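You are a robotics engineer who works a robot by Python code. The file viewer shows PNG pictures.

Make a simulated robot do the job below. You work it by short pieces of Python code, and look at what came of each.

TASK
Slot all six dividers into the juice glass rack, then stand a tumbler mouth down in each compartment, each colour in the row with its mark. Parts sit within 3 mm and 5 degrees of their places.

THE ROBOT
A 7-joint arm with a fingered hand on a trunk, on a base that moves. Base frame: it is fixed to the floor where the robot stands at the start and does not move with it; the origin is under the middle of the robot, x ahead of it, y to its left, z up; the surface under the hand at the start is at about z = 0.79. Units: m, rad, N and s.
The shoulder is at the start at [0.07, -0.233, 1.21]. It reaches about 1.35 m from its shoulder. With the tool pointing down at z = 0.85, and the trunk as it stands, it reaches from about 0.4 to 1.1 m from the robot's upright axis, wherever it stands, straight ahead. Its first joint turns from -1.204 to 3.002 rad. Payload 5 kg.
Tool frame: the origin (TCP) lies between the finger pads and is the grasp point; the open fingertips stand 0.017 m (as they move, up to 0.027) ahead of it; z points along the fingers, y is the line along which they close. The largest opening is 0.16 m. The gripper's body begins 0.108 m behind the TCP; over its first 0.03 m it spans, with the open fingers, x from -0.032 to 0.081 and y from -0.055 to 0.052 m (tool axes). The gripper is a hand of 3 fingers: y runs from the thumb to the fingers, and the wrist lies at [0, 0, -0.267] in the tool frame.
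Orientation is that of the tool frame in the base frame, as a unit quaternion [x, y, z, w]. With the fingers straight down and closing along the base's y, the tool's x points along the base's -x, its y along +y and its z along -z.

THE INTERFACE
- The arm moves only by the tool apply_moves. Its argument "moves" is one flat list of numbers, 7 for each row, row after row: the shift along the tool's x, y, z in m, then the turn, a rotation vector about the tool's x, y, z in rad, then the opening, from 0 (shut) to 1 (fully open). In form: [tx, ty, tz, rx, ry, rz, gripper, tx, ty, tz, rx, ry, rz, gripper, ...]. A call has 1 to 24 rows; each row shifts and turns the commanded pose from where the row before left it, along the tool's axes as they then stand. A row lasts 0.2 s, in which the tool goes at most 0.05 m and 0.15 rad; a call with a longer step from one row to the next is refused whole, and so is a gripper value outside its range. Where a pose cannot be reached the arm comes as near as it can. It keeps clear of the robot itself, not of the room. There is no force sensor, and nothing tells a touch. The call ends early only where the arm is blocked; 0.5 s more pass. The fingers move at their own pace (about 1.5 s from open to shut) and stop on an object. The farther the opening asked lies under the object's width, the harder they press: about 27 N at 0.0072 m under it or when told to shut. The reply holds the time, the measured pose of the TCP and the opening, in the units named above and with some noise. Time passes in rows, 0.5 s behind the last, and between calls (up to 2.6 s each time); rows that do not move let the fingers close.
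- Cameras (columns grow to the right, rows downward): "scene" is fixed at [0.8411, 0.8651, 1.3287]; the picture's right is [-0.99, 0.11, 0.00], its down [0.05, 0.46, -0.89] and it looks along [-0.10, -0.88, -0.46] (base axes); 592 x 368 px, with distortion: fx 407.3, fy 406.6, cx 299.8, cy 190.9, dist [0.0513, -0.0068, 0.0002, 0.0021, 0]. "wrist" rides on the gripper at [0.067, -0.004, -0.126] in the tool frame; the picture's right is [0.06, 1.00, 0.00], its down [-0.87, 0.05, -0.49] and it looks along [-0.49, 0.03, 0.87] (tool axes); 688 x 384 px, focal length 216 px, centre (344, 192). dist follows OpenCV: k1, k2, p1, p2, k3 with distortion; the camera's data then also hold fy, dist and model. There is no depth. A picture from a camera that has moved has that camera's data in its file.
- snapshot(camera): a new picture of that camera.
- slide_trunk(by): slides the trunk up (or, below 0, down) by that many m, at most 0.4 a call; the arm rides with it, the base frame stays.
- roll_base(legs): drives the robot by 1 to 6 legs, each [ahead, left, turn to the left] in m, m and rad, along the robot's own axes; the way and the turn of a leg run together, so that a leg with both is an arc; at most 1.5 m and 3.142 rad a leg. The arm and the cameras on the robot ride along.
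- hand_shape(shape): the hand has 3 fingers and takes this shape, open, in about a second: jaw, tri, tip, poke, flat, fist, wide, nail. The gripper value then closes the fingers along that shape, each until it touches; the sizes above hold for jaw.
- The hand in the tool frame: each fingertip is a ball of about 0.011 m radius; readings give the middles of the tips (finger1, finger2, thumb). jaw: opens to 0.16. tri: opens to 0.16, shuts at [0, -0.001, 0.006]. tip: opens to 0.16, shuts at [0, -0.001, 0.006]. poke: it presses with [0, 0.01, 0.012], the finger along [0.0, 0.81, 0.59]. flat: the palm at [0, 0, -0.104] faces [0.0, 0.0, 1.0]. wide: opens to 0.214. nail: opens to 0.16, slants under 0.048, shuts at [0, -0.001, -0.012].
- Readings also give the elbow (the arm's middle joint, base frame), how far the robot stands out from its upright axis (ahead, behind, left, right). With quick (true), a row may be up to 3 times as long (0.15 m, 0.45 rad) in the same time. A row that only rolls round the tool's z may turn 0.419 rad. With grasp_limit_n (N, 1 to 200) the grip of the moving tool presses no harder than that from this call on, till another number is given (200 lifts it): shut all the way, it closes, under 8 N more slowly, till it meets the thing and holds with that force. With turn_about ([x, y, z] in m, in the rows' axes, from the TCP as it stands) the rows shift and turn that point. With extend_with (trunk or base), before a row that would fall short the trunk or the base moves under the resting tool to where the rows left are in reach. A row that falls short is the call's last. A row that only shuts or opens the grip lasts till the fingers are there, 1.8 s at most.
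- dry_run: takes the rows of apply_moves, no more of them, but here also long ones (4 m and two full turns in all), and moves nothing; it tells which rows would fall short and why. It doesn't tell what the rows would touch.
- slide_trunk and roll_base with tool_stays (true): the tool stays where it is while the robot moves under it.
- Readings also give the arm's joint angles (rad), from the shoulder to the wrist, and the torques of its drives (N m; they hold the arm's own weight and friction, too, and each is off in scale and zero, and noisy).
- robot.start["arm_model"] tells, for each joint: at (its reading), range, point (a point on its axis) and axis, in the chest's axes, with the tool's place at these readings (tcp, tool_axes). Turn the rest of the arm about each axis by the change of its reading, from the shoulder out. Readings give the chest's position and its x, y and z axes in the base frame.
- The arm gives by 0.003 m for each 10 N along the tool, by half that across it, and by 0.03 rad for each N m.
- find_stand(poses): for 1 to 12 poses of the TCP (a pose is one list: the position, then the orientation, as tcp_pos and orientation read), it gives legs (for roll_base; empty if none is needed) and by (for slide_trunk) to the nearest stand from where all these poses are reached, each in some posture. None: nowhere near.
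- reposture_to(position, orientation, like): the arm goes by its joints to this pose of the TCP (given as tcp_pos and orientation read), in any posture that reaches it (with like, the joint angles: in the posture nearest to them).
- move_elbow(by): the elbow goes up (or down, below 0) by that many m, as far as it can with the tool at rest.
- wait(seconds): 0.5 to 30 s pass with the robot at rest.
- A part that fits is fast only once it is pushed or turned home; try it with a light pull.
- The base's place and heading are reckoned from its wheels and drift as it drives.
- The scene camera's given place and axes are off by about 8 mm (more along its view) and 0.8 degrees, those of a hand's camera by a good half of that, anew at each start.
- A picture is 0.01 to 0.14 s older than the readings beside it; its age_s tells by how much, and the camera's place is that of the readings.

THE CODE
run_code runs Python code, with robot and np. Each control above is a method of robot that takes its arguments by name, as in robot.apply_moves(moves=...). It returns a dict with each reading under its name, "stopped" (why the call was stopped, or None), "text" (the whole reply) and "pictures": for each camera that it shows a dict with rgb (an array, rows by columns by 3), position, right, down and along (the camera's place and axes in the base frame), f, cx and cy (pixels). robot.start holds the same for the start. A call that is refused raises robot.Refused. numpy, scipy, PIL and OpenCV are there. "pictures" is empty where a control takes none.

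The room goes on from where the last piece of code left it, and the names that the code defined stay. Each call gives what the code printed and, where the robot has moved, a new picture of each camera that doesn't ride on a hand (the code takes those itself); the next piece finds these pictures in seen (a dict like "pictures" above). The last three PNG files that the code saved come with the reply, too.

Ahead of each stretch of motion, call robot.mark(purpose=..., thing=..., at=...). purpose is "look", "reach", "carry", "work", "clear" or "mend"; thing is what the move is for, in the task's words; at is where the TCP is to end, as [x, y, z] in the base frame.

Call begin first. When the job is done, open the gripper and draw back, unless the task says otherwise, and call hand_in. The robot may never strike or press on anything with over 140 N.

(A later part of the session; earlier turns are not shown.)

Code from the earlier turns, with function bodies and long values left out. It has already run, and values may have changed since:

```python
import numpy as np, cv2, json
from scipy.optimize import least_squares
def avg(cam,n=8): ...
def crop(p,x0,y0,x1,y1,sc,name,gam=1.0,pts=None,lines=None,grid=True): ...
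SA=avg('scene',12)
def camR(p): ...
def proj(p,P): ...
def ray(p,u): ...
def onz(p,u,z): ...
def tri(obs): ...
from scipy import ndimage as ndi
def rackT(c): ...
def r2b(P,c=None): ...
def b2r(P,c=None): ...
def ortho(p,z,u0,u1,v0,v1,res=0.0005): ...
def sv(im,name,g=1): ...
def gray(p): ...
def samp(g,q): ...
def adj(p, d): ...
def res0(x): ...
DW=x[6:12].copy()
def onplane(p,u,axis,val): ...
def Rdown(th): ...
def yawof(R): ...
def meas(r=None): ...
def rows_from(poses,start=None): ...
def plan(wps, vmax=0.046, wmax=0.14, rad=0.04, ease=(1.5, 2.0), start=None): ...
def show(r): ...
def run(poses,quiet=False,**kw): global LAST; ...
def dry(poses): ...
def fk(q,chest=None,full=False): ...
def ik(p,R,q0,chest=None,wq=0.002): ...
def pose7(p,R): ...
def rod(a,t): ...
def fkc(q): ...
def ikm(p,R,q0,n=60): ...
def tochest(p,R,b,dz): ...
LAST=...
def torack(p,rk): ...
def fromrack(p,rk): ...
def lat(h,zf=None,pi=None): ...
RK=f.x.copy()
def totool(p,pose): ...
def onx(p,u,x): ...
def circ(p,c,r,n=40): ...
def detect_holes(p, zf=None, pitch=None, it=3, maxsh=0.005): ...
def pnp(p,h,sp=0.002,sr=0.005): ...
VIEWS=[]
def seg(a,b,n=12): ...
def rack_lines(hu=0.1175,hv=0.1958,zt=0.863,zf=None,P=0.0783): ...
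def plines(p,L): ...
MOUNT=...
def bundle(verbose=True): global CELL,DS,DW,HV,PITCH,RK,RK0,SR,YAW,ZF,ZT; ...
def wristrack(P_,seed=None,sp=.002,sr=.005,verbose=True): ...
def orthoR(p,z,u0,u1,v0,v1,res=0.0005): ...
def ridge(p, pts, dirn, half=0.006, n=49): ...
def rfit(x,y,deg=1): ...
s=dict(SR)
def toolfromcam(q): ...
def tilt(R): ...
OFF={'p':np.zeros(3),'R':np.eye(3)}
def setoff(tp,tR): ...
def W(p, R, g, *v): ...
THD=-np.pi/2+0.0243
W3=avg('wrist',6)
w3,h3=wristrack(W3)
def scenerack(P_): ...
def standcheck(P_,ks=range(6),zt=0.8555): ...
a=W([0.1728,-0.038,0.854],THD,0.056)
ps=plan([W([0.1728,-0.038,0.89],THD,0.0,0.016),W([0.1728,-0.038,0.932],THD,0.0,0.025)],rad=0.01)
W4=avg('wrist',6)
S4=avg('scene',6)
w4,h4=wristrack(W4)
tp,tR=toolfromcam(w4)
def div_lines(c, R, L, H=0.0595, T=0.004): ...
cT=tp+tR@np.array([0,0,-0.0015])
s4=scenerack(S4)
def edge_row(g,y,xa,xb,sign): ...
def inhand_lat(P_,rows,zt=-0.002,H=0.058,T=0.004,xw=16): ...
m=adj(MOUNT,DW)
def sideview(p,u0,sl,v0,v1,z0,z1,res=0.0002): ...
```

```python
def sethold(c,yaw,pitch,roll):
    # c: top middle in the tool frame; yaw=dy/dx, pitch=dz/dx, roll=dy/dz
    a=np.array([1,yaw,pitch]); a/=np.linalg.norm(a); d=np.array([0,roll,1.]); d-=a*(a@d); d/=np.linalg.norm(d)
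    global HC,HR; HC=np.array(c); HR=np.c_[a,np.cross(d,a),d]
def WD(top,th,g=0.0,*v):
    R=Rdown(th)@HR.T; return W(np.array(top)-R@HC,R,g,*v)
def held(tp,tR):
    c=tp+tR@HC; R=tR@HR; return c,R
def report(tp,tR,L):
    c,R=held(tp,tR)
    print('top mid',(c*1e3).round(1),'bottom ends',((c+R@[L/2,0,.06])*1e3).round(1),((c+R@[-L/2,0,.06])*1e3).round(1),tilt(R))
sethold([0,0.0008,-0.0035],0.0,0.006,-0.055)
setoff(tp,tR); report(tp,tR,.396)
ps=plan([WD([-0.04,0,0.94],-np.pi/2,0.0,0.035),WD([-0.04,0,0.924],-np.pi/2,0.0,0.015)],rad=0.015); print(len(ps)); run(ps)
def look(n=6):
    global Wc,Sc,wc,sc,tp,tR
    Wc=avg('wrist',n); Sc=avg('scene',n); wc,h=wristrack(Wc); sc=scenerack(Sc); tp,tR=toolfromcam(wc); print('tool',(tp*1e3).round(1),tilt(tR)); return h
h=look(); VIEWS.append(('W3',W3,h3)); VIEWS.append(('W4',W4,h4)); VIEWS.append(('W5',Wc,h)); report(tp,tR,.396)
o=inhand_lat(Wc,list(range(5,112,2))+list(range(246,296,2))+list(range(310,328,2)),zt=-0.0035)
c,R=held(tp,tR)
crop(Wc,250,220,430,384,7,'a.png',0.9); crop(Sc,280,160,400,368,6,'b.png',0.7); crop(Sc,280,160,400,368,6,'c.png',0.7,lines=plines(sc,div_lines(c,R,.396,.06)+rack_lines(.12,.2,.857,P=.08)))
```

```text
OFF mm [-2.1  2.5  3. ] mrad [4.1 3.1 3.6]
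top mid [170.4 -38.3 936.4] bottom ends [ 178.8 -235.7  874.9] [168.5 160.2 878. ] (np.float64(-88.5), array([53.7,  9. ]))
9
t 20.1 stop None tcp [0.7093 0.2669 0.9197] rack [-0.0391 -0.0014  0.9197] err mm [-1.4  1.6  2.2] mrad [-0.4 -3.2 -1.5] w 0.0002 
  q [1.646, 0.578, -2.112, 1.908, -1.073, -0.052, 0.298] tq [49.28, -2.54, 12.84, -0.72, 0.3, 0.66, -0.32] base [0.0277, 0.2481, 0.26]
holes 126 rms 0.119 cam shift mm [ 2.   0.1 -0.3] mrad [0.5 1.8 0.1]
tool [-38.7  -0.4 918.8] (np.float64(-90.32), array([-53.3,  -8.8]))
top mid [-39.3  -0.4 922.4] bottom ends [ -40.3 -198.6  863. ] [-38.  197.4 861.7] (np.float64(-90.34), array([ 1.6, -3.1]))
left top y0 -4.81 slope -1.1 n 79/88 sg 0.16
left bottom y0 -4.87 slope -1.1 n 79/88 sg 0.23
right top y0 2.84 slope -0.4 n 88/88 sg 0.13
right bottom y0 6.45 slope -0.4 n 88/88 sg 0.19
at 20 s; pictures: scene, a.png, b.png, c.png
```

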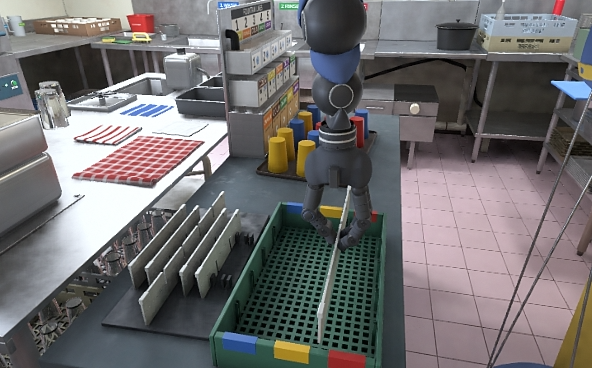

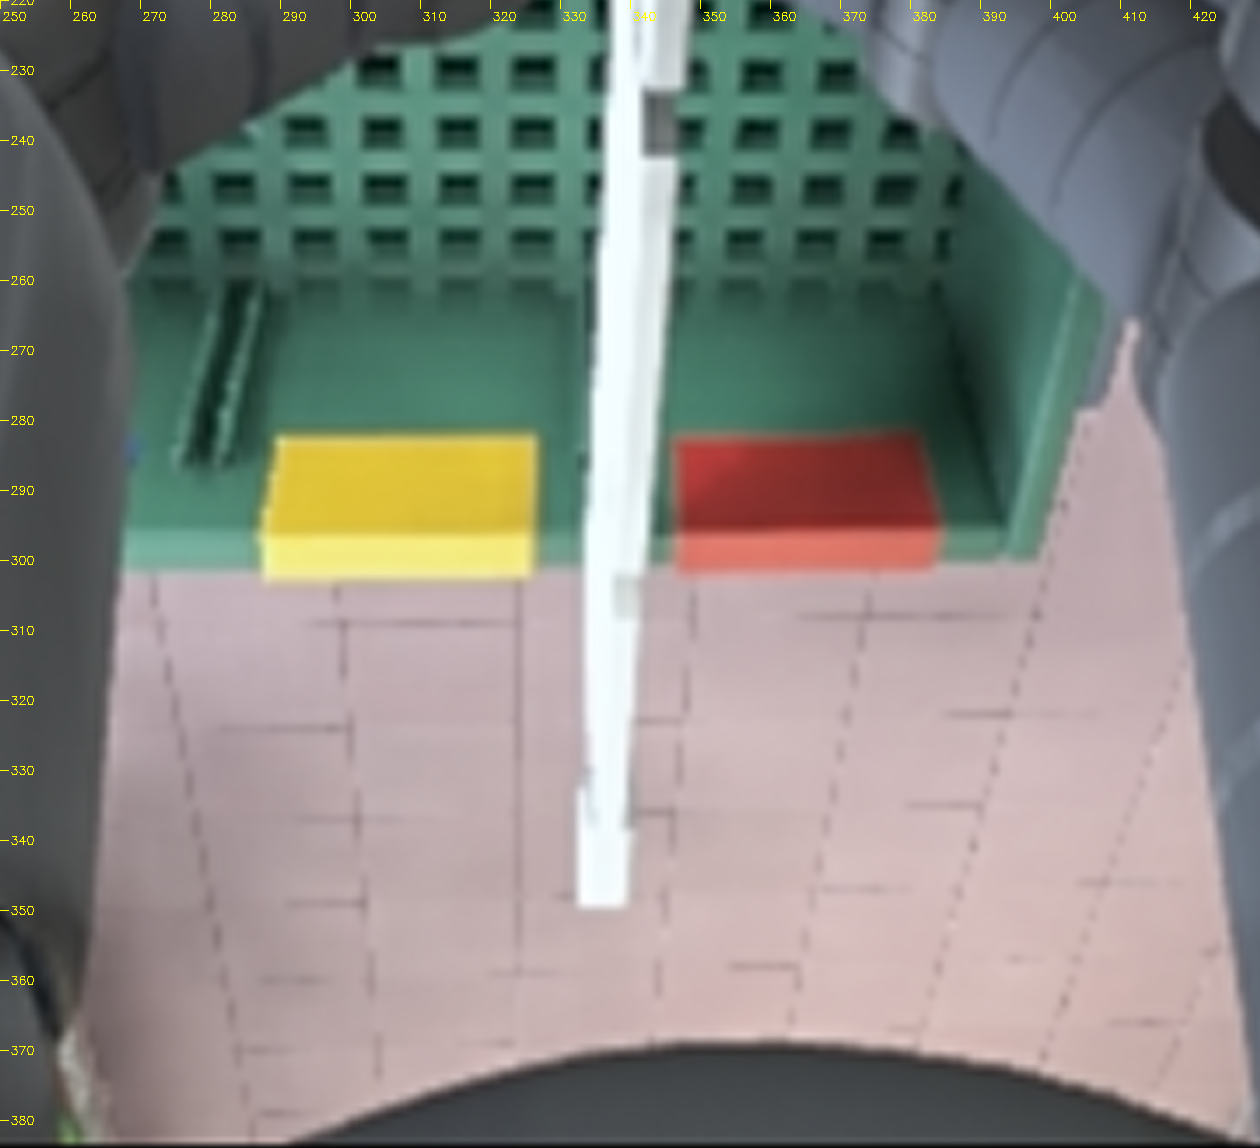

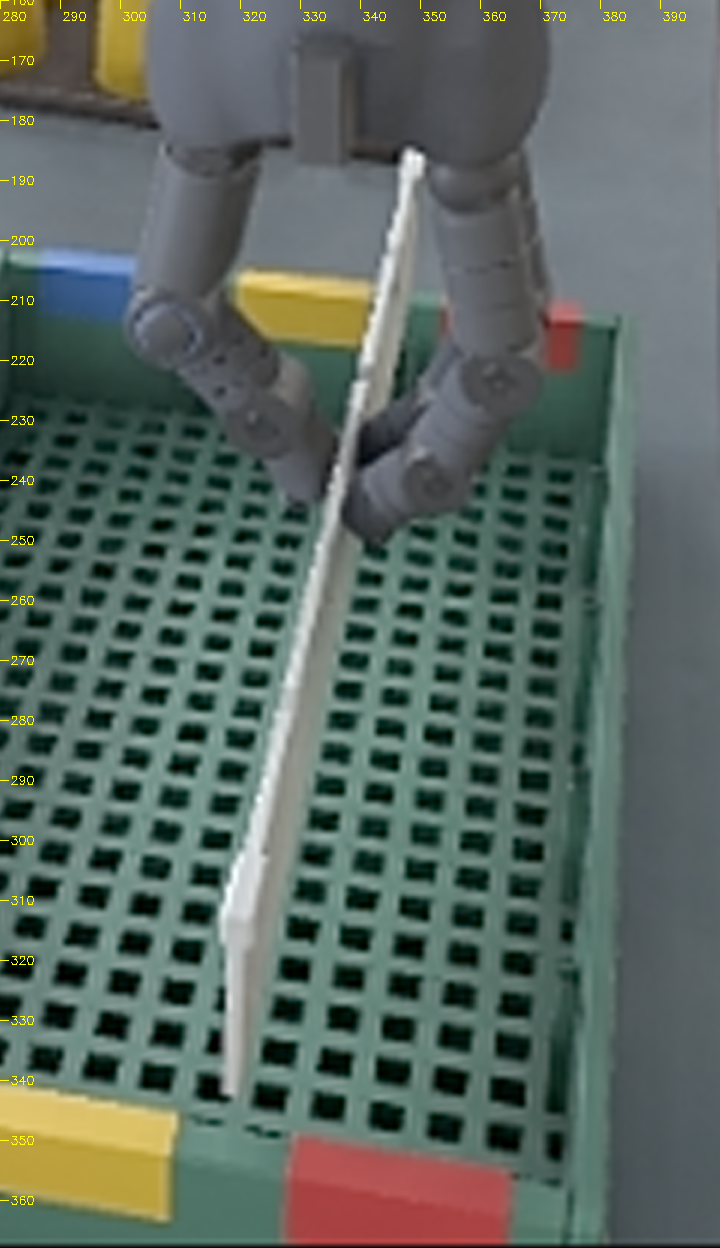

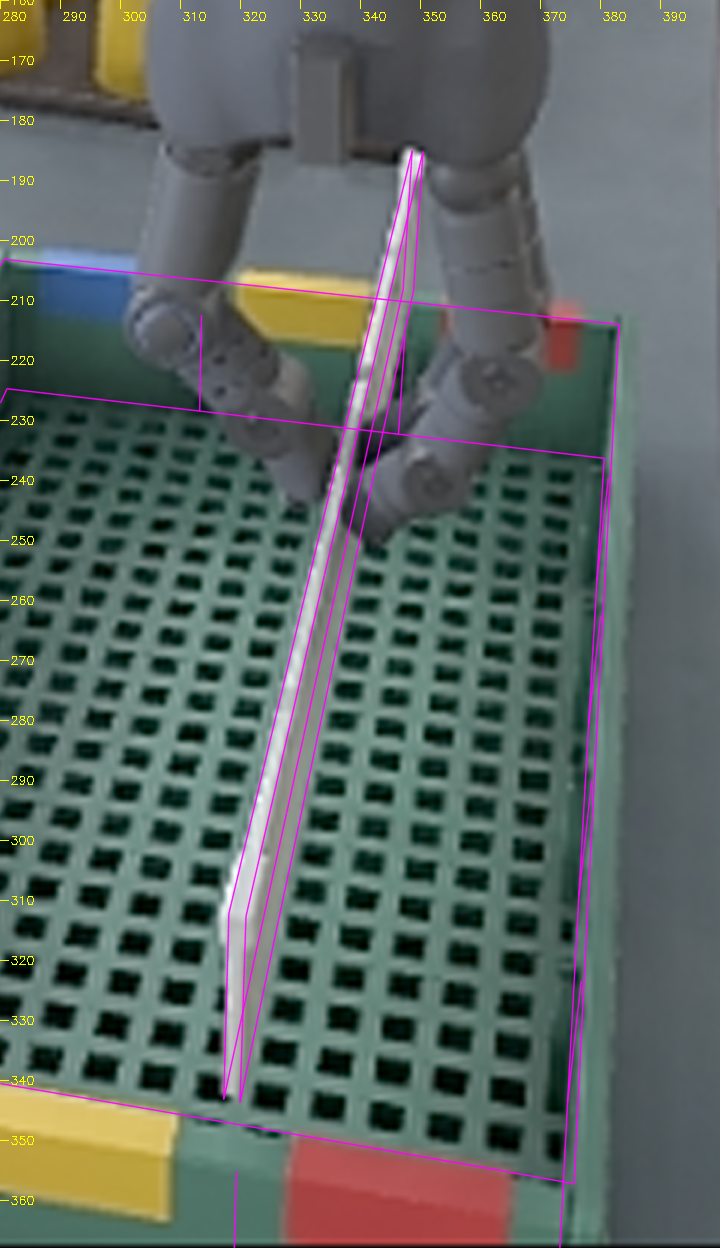

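```python
sethold([0,0.0007,-0.0035],-0.001,0.006,-0.06); setoff(tp,tR)
ps=plan([WD([-0.04,0,0.920],-np.pi/2,0.0,0.004),WD([-0.04,0,0.882],-np.pi/2,0.0,0.008)],rad=0.002,ease=(1,1.5)); print(len(ps)); run(ps)
h=look(); VIEWS.append(('W6',Wc,h)); report(tp,tR,.396)
ROWS_L=list(range(5,112,2))+list(range(246,296,2))+list(range(310,328,2))
o=inhand_lat(Wc,ROWS_L,zt=-0.0035)
c,R=held(tp,tR)
crop(Wc,250,220,430,384,7,'a.png',0.9); crop(Sc,280,160,400,368,6,'b.png',0.7); crop(Sc,280,160,400,368,6,'c.png',0.7,lines=plines(sc,div_lines(c,R,.396,.06)))
```

```text
OFF mm [-1.3  2.   1.3] mrad [ 0.9  1.5 -2.2]
7
t 21.7 stop None tcp [0.7099 0.2662 0.883 ] rack [-0.0383 -0.0019  0.883 ] err mm [-0.1  0.2  5.9] mrad [2.3 1.7 3.5] w 0.0006 
  q [1.592, 0.572, -2.119, 1.862, -1.04, -0.075, 0.251] tq [43.48, -2.95, 11.78, -1.78, 2.2, -0.2, 0.04] base [0.0276, 0.2481, 0.26]
holes 114 rms 0.114 cam shift mm [ 1.7 -0.8  0.6] mrad [1.6 0.9 1.9]
tool [-39.   -1.9 881.7] (np.float64(-89.72), array([-62. ,  -4.1]))
top mid [-39.5  -1.9 885.2] bottom ends [ -38.5 -199.8  824.7] [-40.7 196.2 825.6] (np.float64(-89.68), array([-2.1,  2.3]))
left top y0 -4.32 slope -2.7 n 79/88 sg 0.07
left bottom y0 -4.20 slope -2.7 n 79/88 sg 0.10
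right top y0 2.90 slope -7.6 n 88/88 sg 0.12
right bottom y0 6.31 slope -7.6 n 88/88 sg 0.17
at 22 s; pictures: scene, a.png, b.png, c.png
```

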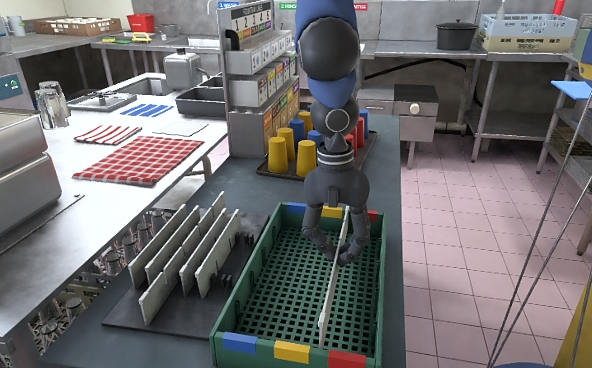

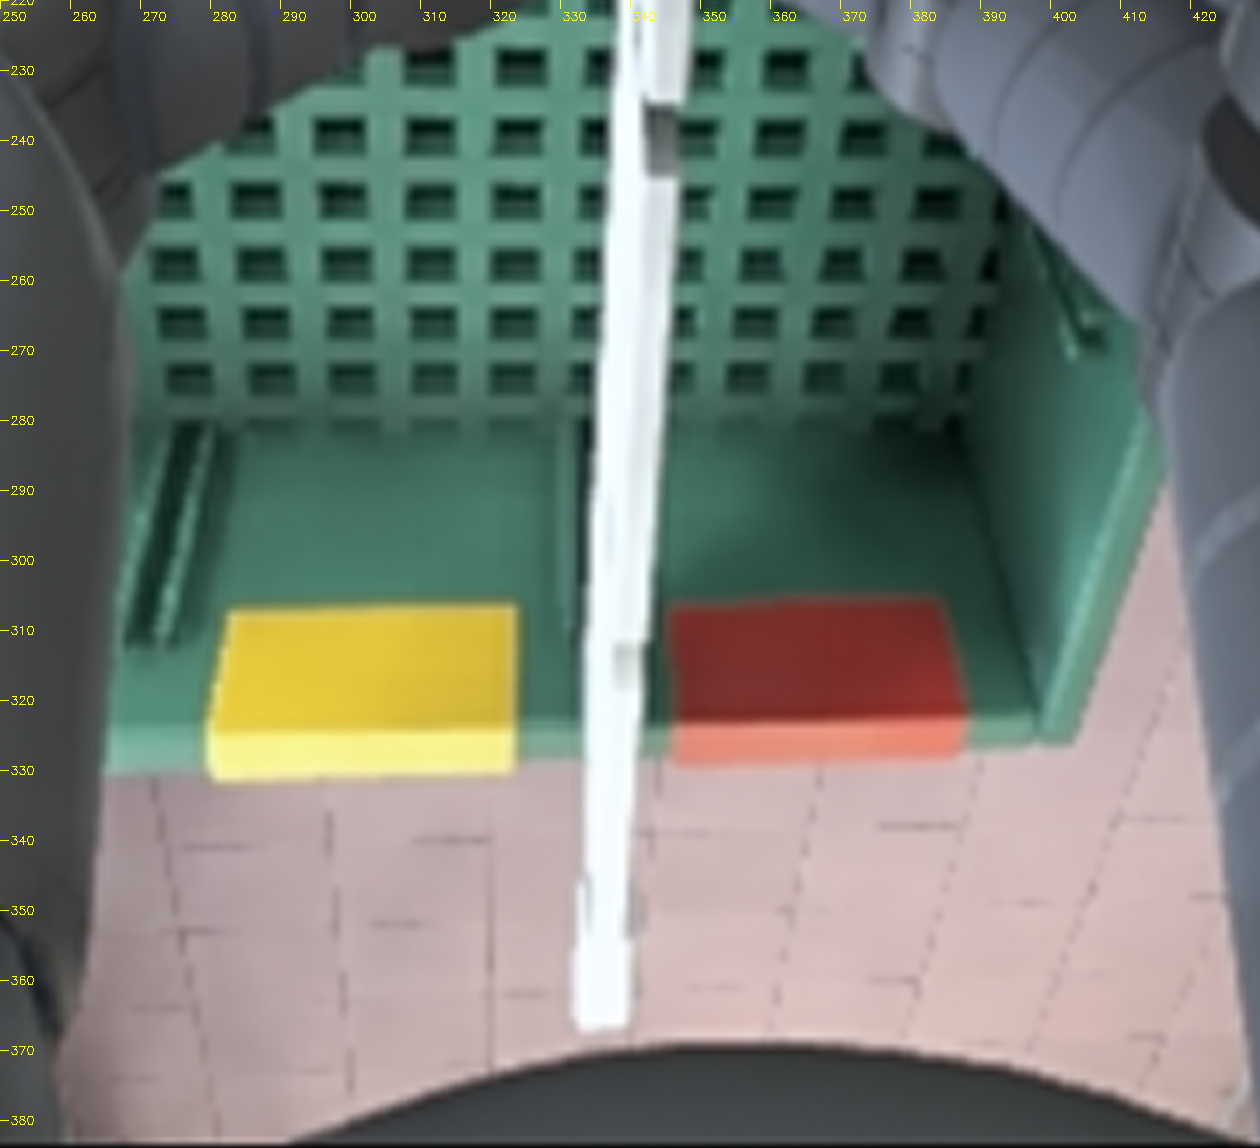

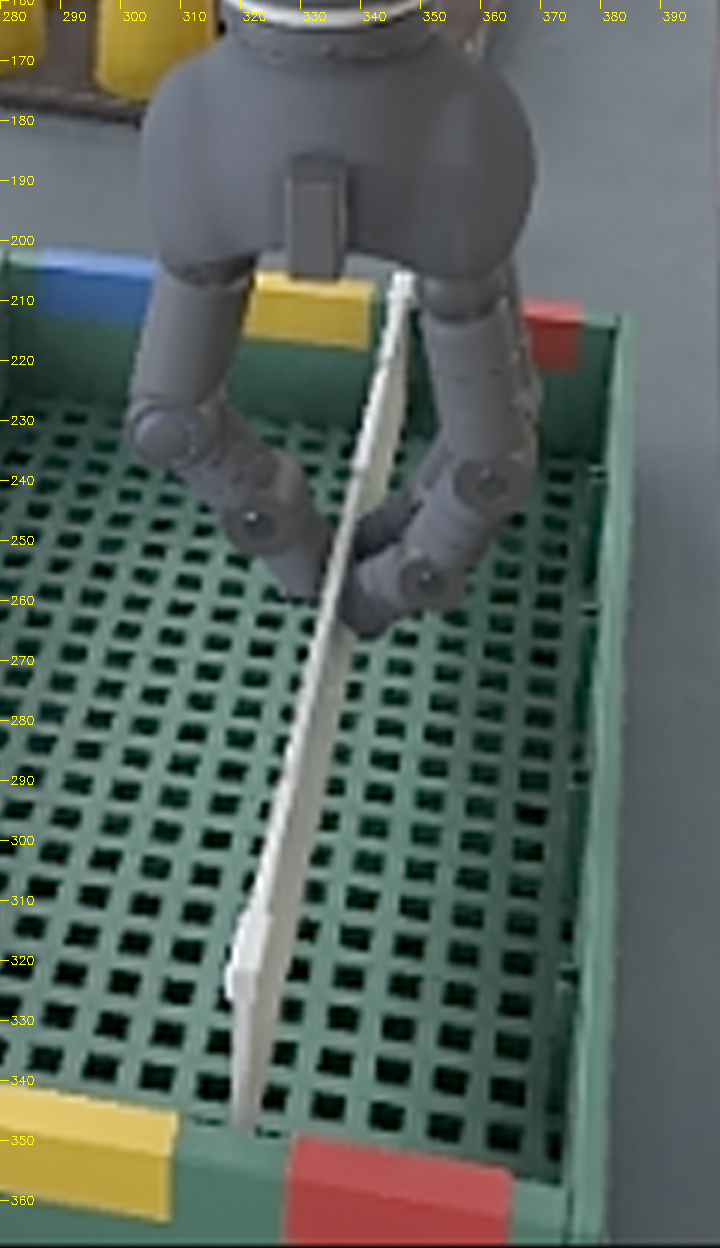

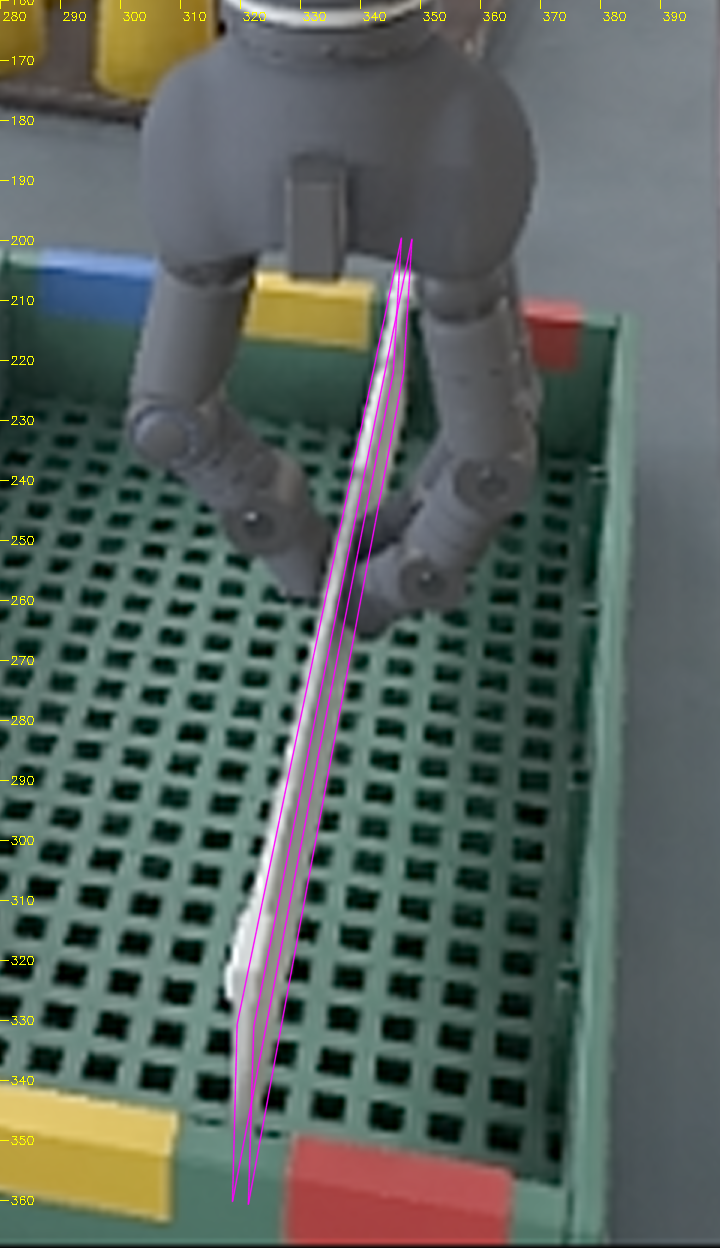

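```python
m=adj(MOUNT,DW)
# pitch from the slot edges and the end
obs=[(-0.0355,(344,234.7)),(-0.1155,(339.5,312.3)),(-0.198,(336,367))]
for xx,u in obs:
    d=ray(m,u)[0]; o_=m['position']; print(xx,o_+d*(xx-o_[0])/d[0])
def edges_lat(P_,rows,xw=16):
    m=adj(MOUNT,DW); g=P_['rgb'].astype(float)[...,0]; Ls=[];Rs=[]
    xx=np.linspace(0.1,-0.25,200); cl=proj(m,np.c_[xx,0*xx,0*xx])
    for y in rows:
        xc=np.interp(y,cl[:,1],cl[:,0]); a,ga=edge_row(g,y,xc-xw,xc+2,1); b,gb=edge_row(g,y,xc-3,xc+xw,-1)
        if ga>12: Ls.append((a+0.12,y))
        if gb>12: Rs.append((b-0.12,y))
    return np.array(Ls),np.array(Rs)
def hit(p,U,c,n):
    d=ray(p,U); o=np.array(p['position']); return o+d*(((c-o)@n)/(d@n))[:,None]
Ls,Rs=edges_lat(Wc,ROWS_L)
for nm,U,dz in (('left bottom',Ls,0.06),('right top',Rs,0)):
    Q=hit(wc,U,np.array([0,0,0.8865+0.0-dz]),np.array([0,-0.085,1.])); c,n,sg=rfit(Q[:,1],Q[:,0]); print(nm,np.polyval(c,[-0.198,0,0.198])*1e3,n,sg)
def endview(p,v,u0,u1,z0,z1,res=0.0001):
    us=np.arange(u1,u0,-res); zs=np.arange(z1,z0,-res); U,Z=np.meshgrid(us,zs)
    q=proj(p,np.c_[U.ravel(),np.full(U.size,v),Z.ravel()]).astype(np.float32)
    im=cv2.remap(p['rgb'].astype(np.float32),q[:,0].reshape(U.shape),q[:,1].reshape(U.shape),cv2.INTER_CUBIC)
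    im=255*(np.clip(im,0,255)/255)**.7
    for u in (-0.04,0.04): k=int(round((u1-u)/res)); im[::12,k:k+1]=(255,0,255)
    for z in np.arange(.8,z1,.01): k=int(round((z1-z)/res)); im[k:k+1,:15]=(255,255,0)
    return im
sv(endview(wc,0.197,-0.07,0.07,0.79,0.865),'a.png'); sv(np.vstack([endview(sc,-0.197,-0.07,0.07,0.79,0.885),endview(s,-0.197,-0.07,0.07,0.79,0.865)]),'b.png')
crop(Sc,300,300,345,368,18,'c.png',0.8)
```

```text
-0.0355 [-0.0355  0.0003 -0.0065]
-0.1155 [-0.1155  0.0009 -0.014 ]
-0.198 [-0.198   0.0013 -0.0208]
left bottom [-37.8653 -38.1797 -38.4942] 78 8.633378697464264e-05
right top [-41.1704 -41.534  -41.8975] 88 0.00011423782740529499
at 22 s; pictures: a.png, b.png, c.png
```

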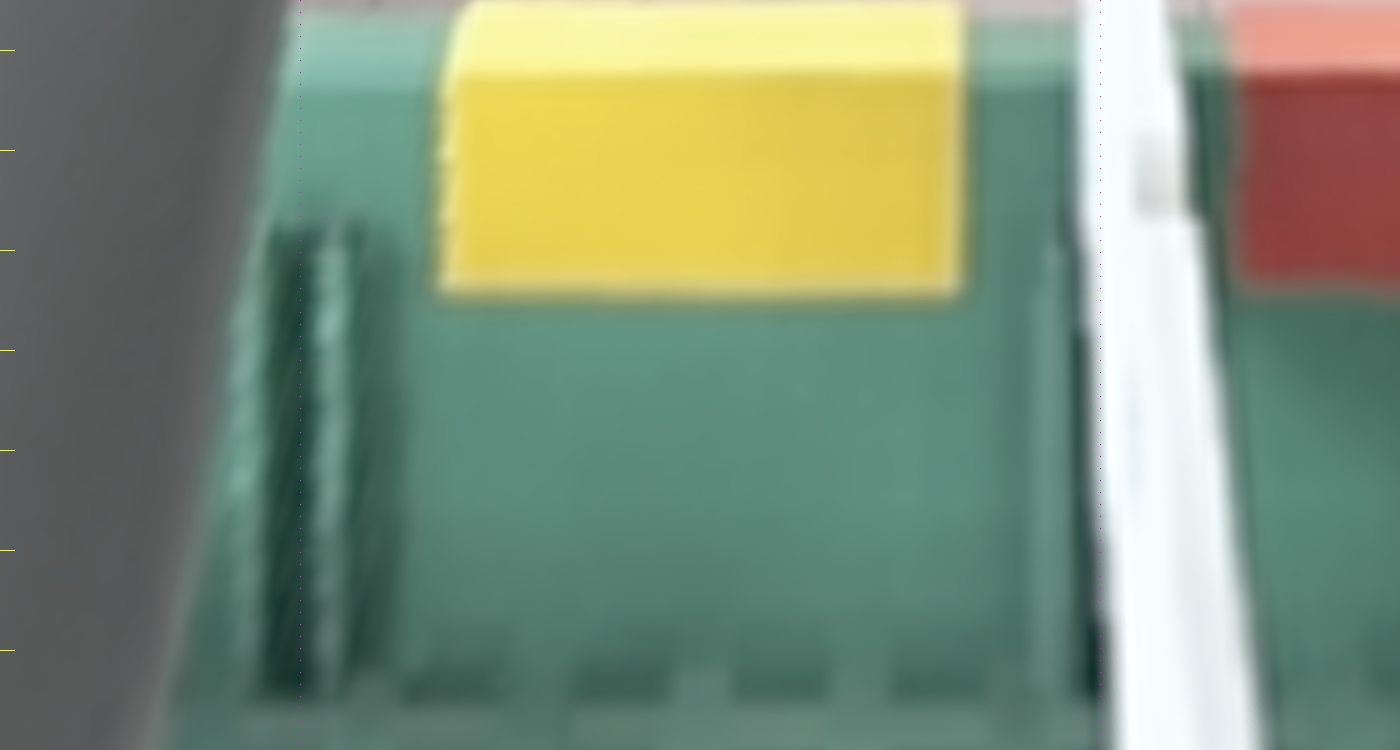

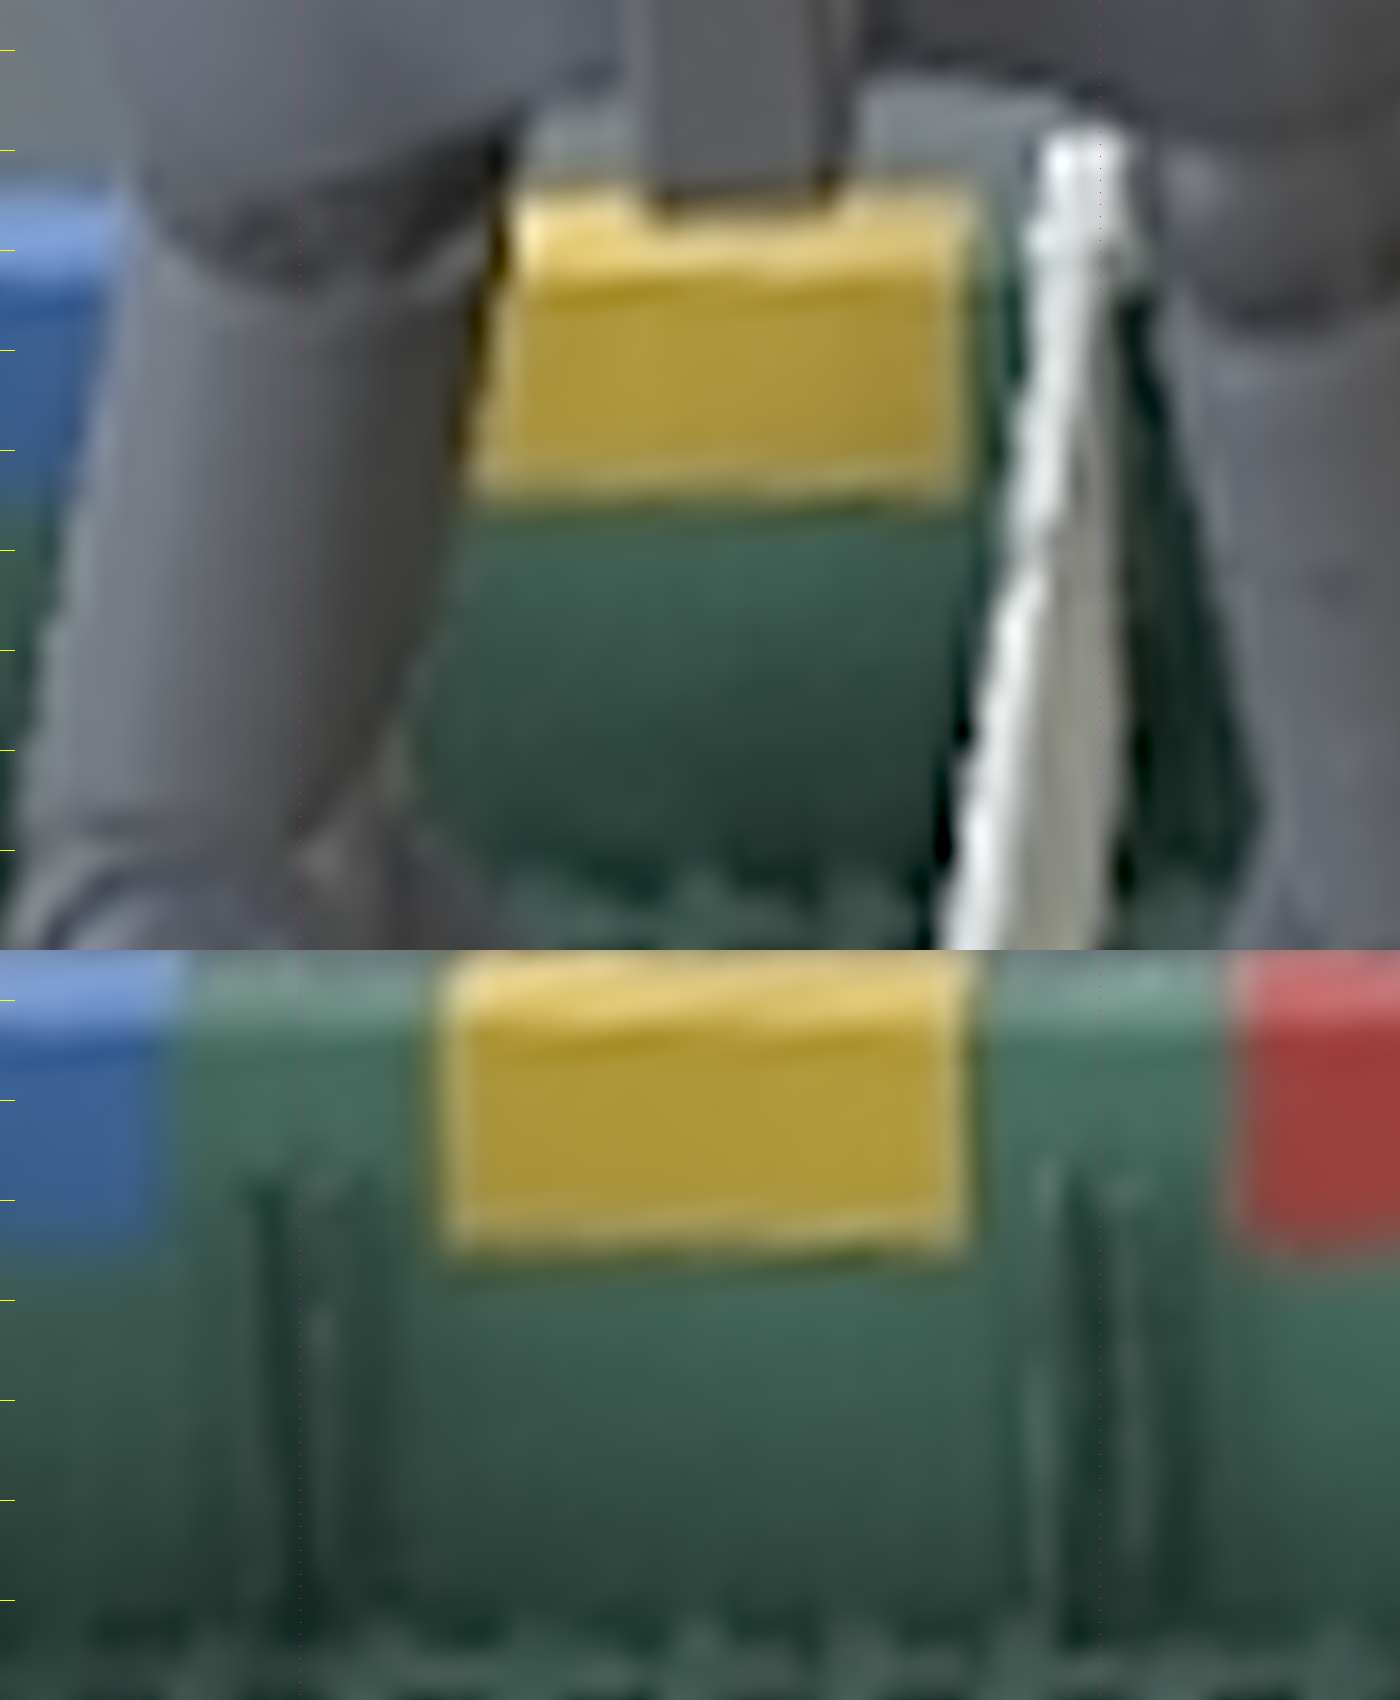

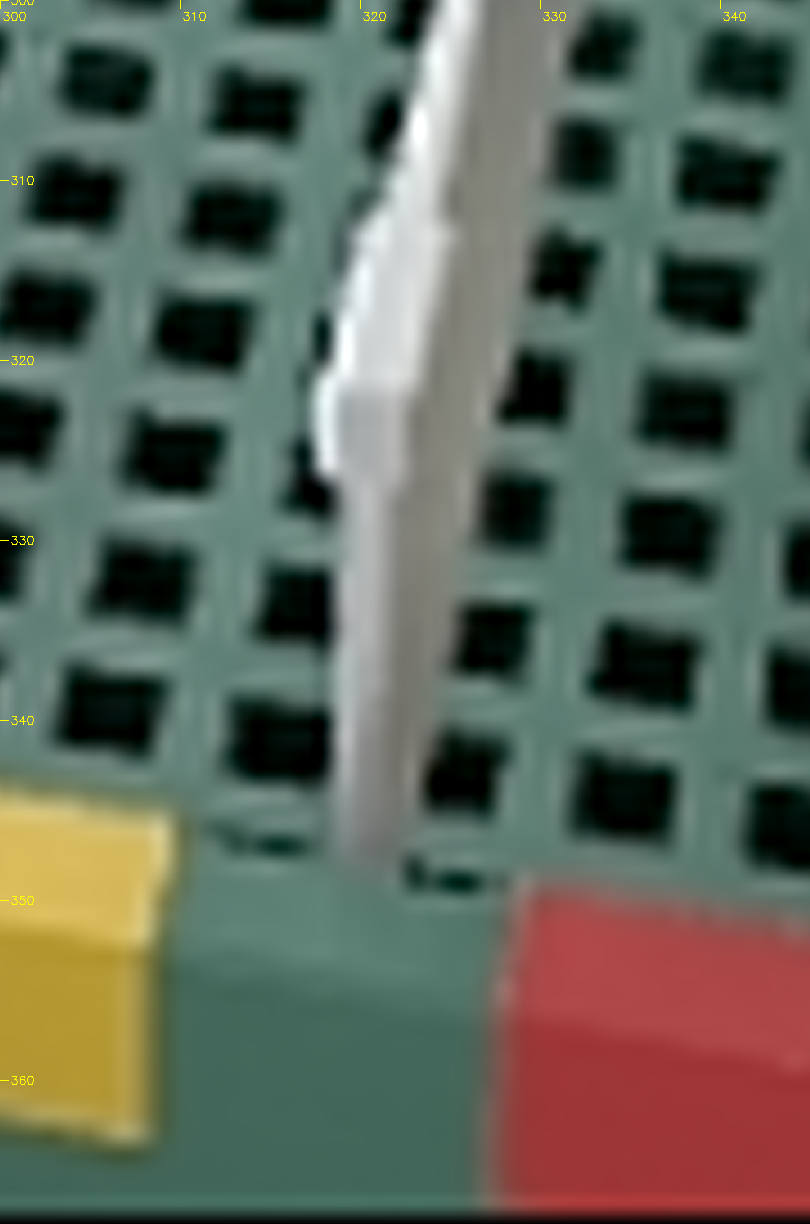

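```python
robot.mark(purpose='mend',thing='first long divider',at=[float(v) for v in r2b([-0.04,0,0.895])[0]])
old=dict(OFF); setoff(tp,tR)
OFF['p']=np.array([OFF['p'][0],0.0013,0.002])
sethold([0.0008,0.0009,-0.004],-0.002,0.088,-0.052)
def WD(top,th,g=0.0,v=None,pitch=0.0):
    # pitch > 0: the end at the tool's -x is high
    R=Rdown(th)@rod([0,1,0],-pitch)@HR.T; w=W(np.array(top)-R@HC,R,g)
    return w if v is None else w+(v,)
report(tp,tR,.396)
a=WD([-0.0396,-0.001,0.899],-np.pi/2,0.0,0.006,pitch=0.04)
RR=rackT(RK)[0]; report(b2r(a[0])[0]+OFF['p'],OFF['R']@RR.T@a[1],.396)
ps=plan([a],ease=(1,1)); print(len(ps)); run(ps)
h=look()
def slots_rows(P_):
    m=adj(MOUNT,DW); g=P_['rgb'].astype(float).mean(2); ys=np.arange(90,372,0.25)
    xx=np.linspace(0.1,-0.3,200); cl=proj(m,np.c_[xx,0*xx+HC[1],HC[2]+xx*HR[2,0]]); xs=np.interp(ys,cl[:,1],cl[:,0])
    return ys,np.mean([ndi.map_coordinates(g,[ys,xs+d],order=3) for d in (-1,0,1)],0)
crop(Wc,250,220,430,384,7,'a.png',0.9); crop(Wc,320,90,380,150,10,'b.png',1.3)
Ls,Rs=edges_lat(Wc,ROWS_L); report(tp,tR,.396)
def latreport(L,Ls,Rs):
    c,R=held(tp,tR); out=[]
    for nm,U,dz,dy in (('bottom',Ls,0.06,0.002),('top',Rs,0,-0.002)):
        Q=hit(wc,U,c+dz*R[:,2],R[:,2])+dy*R[:,1]; k=0 if abs(R[1,0])>.7 else 1
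        cf,n,sg=rfit(Q[:,1-k],Q[:,k]); out.append(np.polyval(cf,[-L/2,0,L/2])); print(nm,'centre line (-end, mid, +end)',(out[-1]*1e3).round(2),n,round(sg*1e3,2))
    return out
latreport(.396,Ls,Rs)
sv(endview(wc,0.195,-0.07,0.07,0.79,0.865),'c.png')
```

```text
OFF mm [-0.8  0.1  4.5] mrad [3.2 3.6 3.4]
top mid [-39.6  -2.7 885.7] bottom ends [ -39.9 -195.   809.3] [-40.5 199.6 842.5] (np.float64(-89.91), array([-10.2,  83.8]))
top mid [-39.6  -1.  899. ] bottom ends [ -39.6 -196.4  831.1] [-39.6 199.2 847. ] (np.float64(-90.0), array([ 0., 40.]))
4
t 23.2 stop None tcp [0.7093 0.2685 0.8938] rack [-0.0396  0.0001  0.8938] err mm [-0.9  2.2  0.9] mrad [ 1.4 -1.   2.7] w 0.0005 
  q [1.609, 0.543, -2.117, 1.861, -1.093, -0.056, 0.29] tq [50.33, -3.2, 11.03, 1.73, -0.48, 0.58, -0.17] base [0.0277, 0.2482, 0.26]
holes 115 rms 0.117 cam shift mm [ 3.4 -1.7  0.2] mrad [ 1.   0.5 -0. ]
tool [-39.    0.3 893.2] (np.float64(-89.98), array([-51.4, -49.6]))
top mid [-39.7  -0.3 897.3] bottom ends [ -40.1 -195.9  829.8] [-39.2 199.8 844.8] (np.float64(-90.13), array([ 0.7, 38.1]))
bottom centre line (-end, mid, +end) [-38.97 -38.94 -38.91] 79 0.16
top centre line (-end, mid, +end) [-40.64 -39.86 -39.07] 88 0.13
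at 23 s; pictures: scene, a.png, b.png, c.png
```

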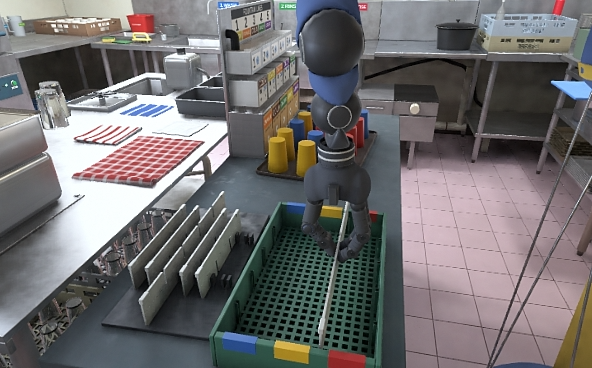

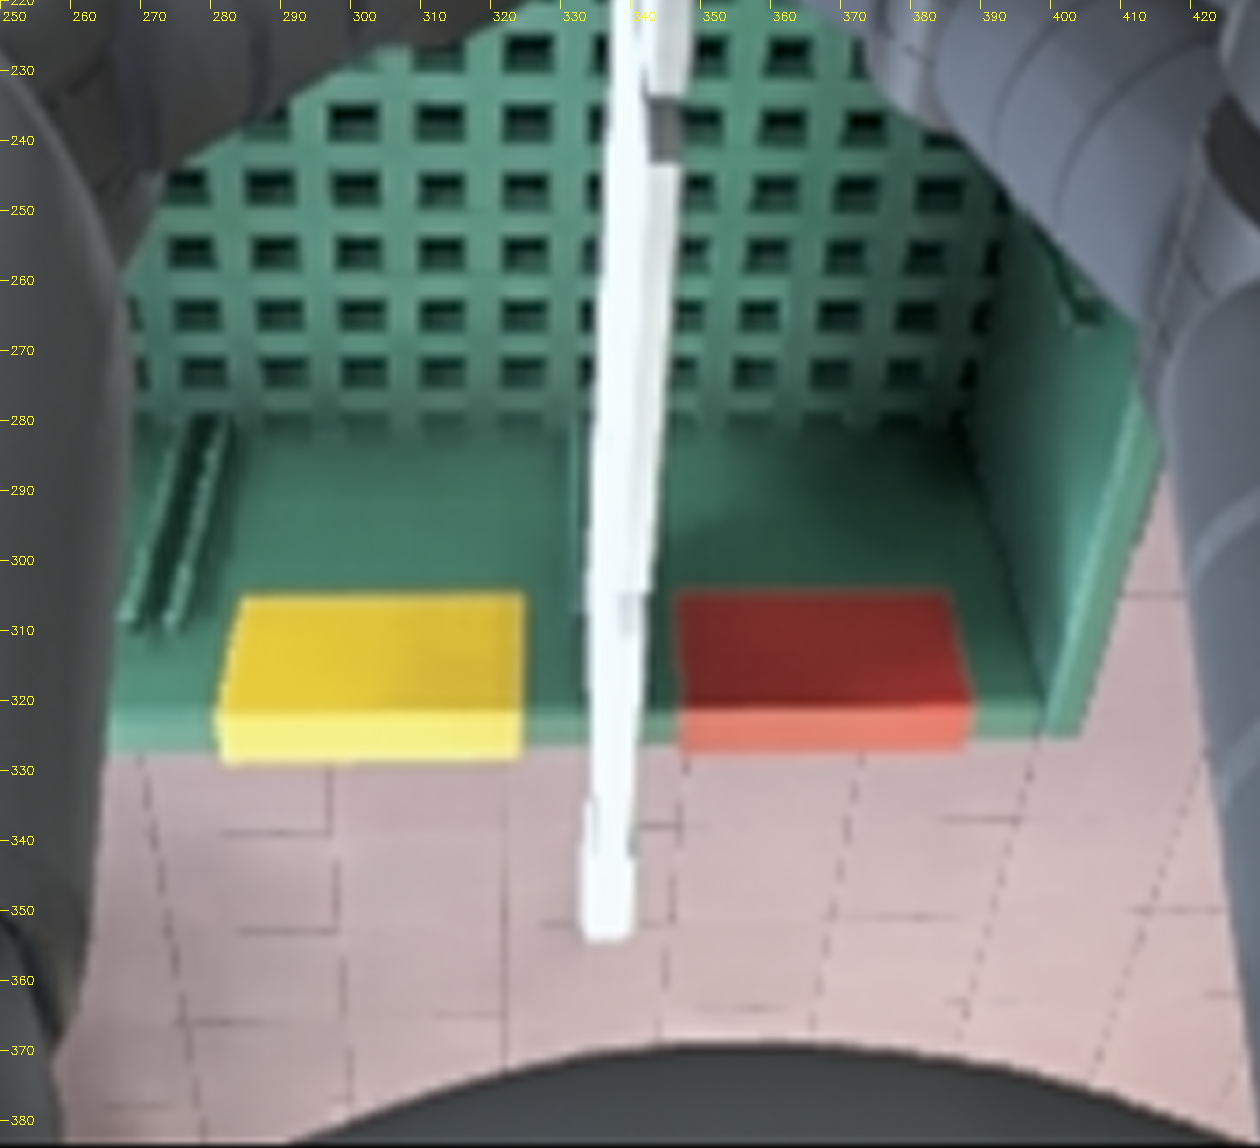

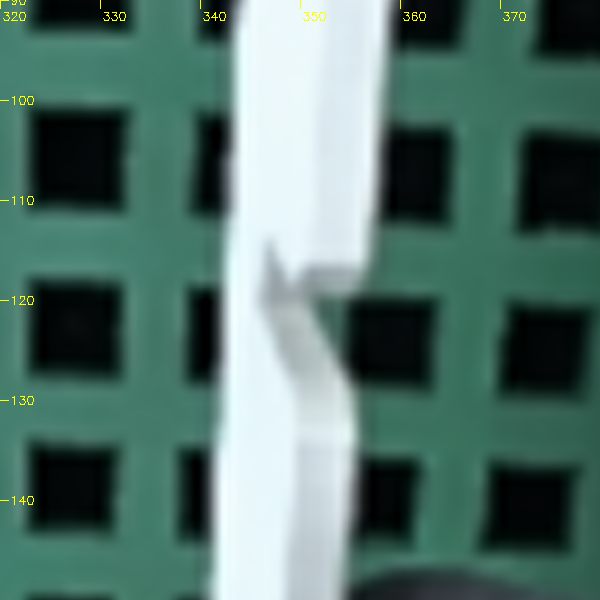

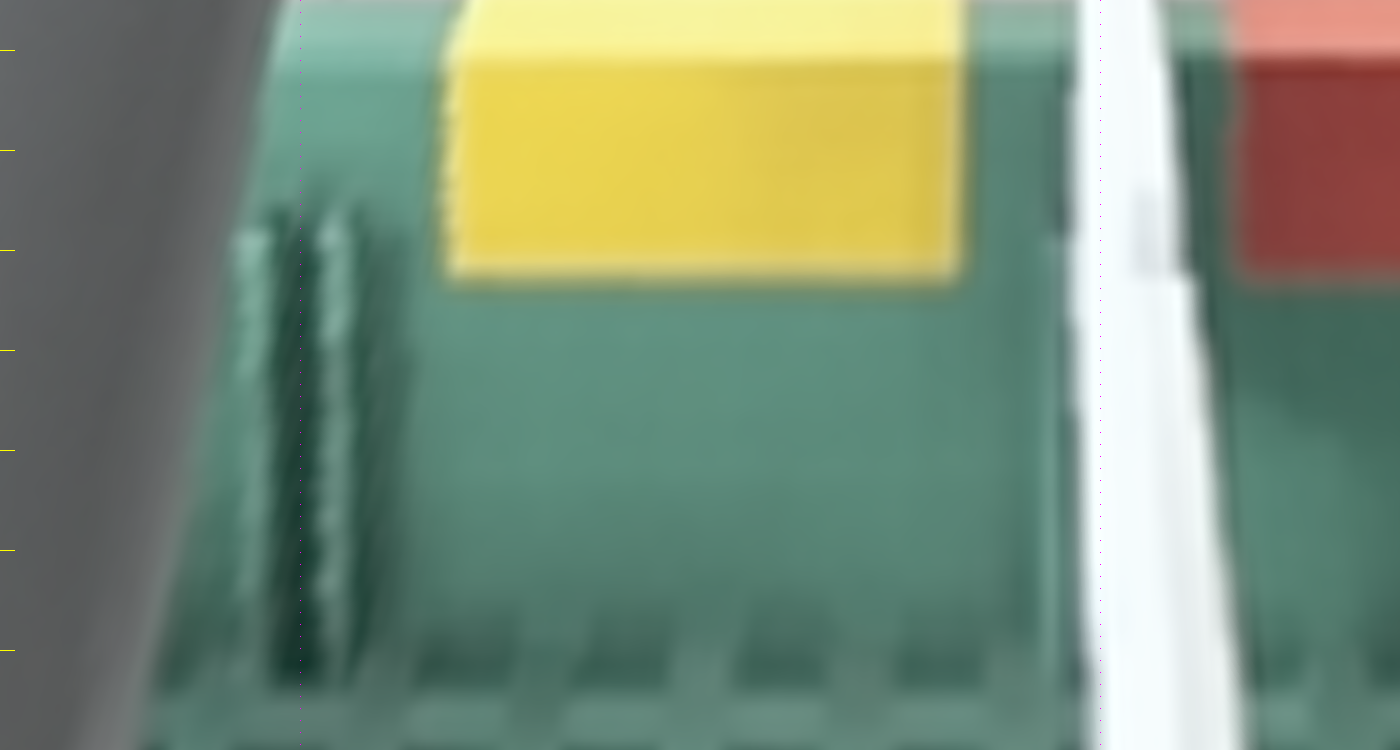

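```python
def rackshift(P_):
    s=scenerack(P_); h=detect_holes(s)
    f=least_squares(lambda c:(proj(s,r2b(lat(h),c))-h[:,2:]).ravel(),np.zeros(3),loss='soft_l1',f_scale=.2,x_scale=.001)
    print('rack shift by scene',(f.x*1e3).round(2),len(h),round(f.fun.std(),3)); return f.x
rackshift(SA); rackshift(S4); rackshift(Sc)
m=adj(MOUNT,DW)
def zfrom(obs,x0=0.0):
    Q=[]
    for xx,u in obs:
        d=ray(m,u)[0]; o_=m['position']; Q.append(o_+d*(xx+x0-o_[0])/d[0])
    Q=np.array(Q); c=np.polyfit(Q[:,0],Q[:,2],1); print(Q[:,2]*1e3,'pitch',c[0],'z0',c[1]); return c
c_=zfrom([(-0.0355,(344,233.6)),(-0.1155,(339.5,304.7)),(-0.198,(336,354.3))])
zfrom([(-0.0355,(344,233.0)),(-0.1155,(339.5,302.2)),(-0.198,(336,349.6))])
sethold([0.0002,0.0009,c_[1]],-0.002,c_[0],-0.06); report(tp,tR,.396); latreport(.396,Ls,Rs)
c,R=held(tp,tR)
crop(Sc,280,160,400,368,6,'b.png',0.7); crop(Sc,280,160,400,368,6,'c.png',0.7,lines=plines(sc,div_lines(c,R,.396,.06)))
sv(endview(sc,-0.195,-0.07,0.07,0.79,0.915),'a.png')
```

```text
rack shift by scene [-0.  0.  0.] 268 0.078
rack shift by scene [-0.02 -0.01  0.03] 268 0.085
rack shift by scene [-0.04  0.02 -0.18] 185 0.086
[-5.3185 -7.0993 -9.4548] pitch 0.025470593807478018 z0 -0.0043278149840173166
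[-4.6634 -4.7224 -5.0071] pitch 0.0021218401733201745 z0 -0.00455077061291387
top mid [-39.7   0.3 897.6] bottom ends [ -39.  -199.1  842.4] [-39.4 196.8 832.8] (np.float64(-89.94), array([  8.5, -24.1]))
bottom centre line (-end, mid, +end) [-38.35 -38.93 -39.5 ] 78 0.16
top centre line (-end, mid, +end) [-39.22 -39.83 -40.44] 88 0.13
at 23 s; pictures: b.png, c.png, a.png
```

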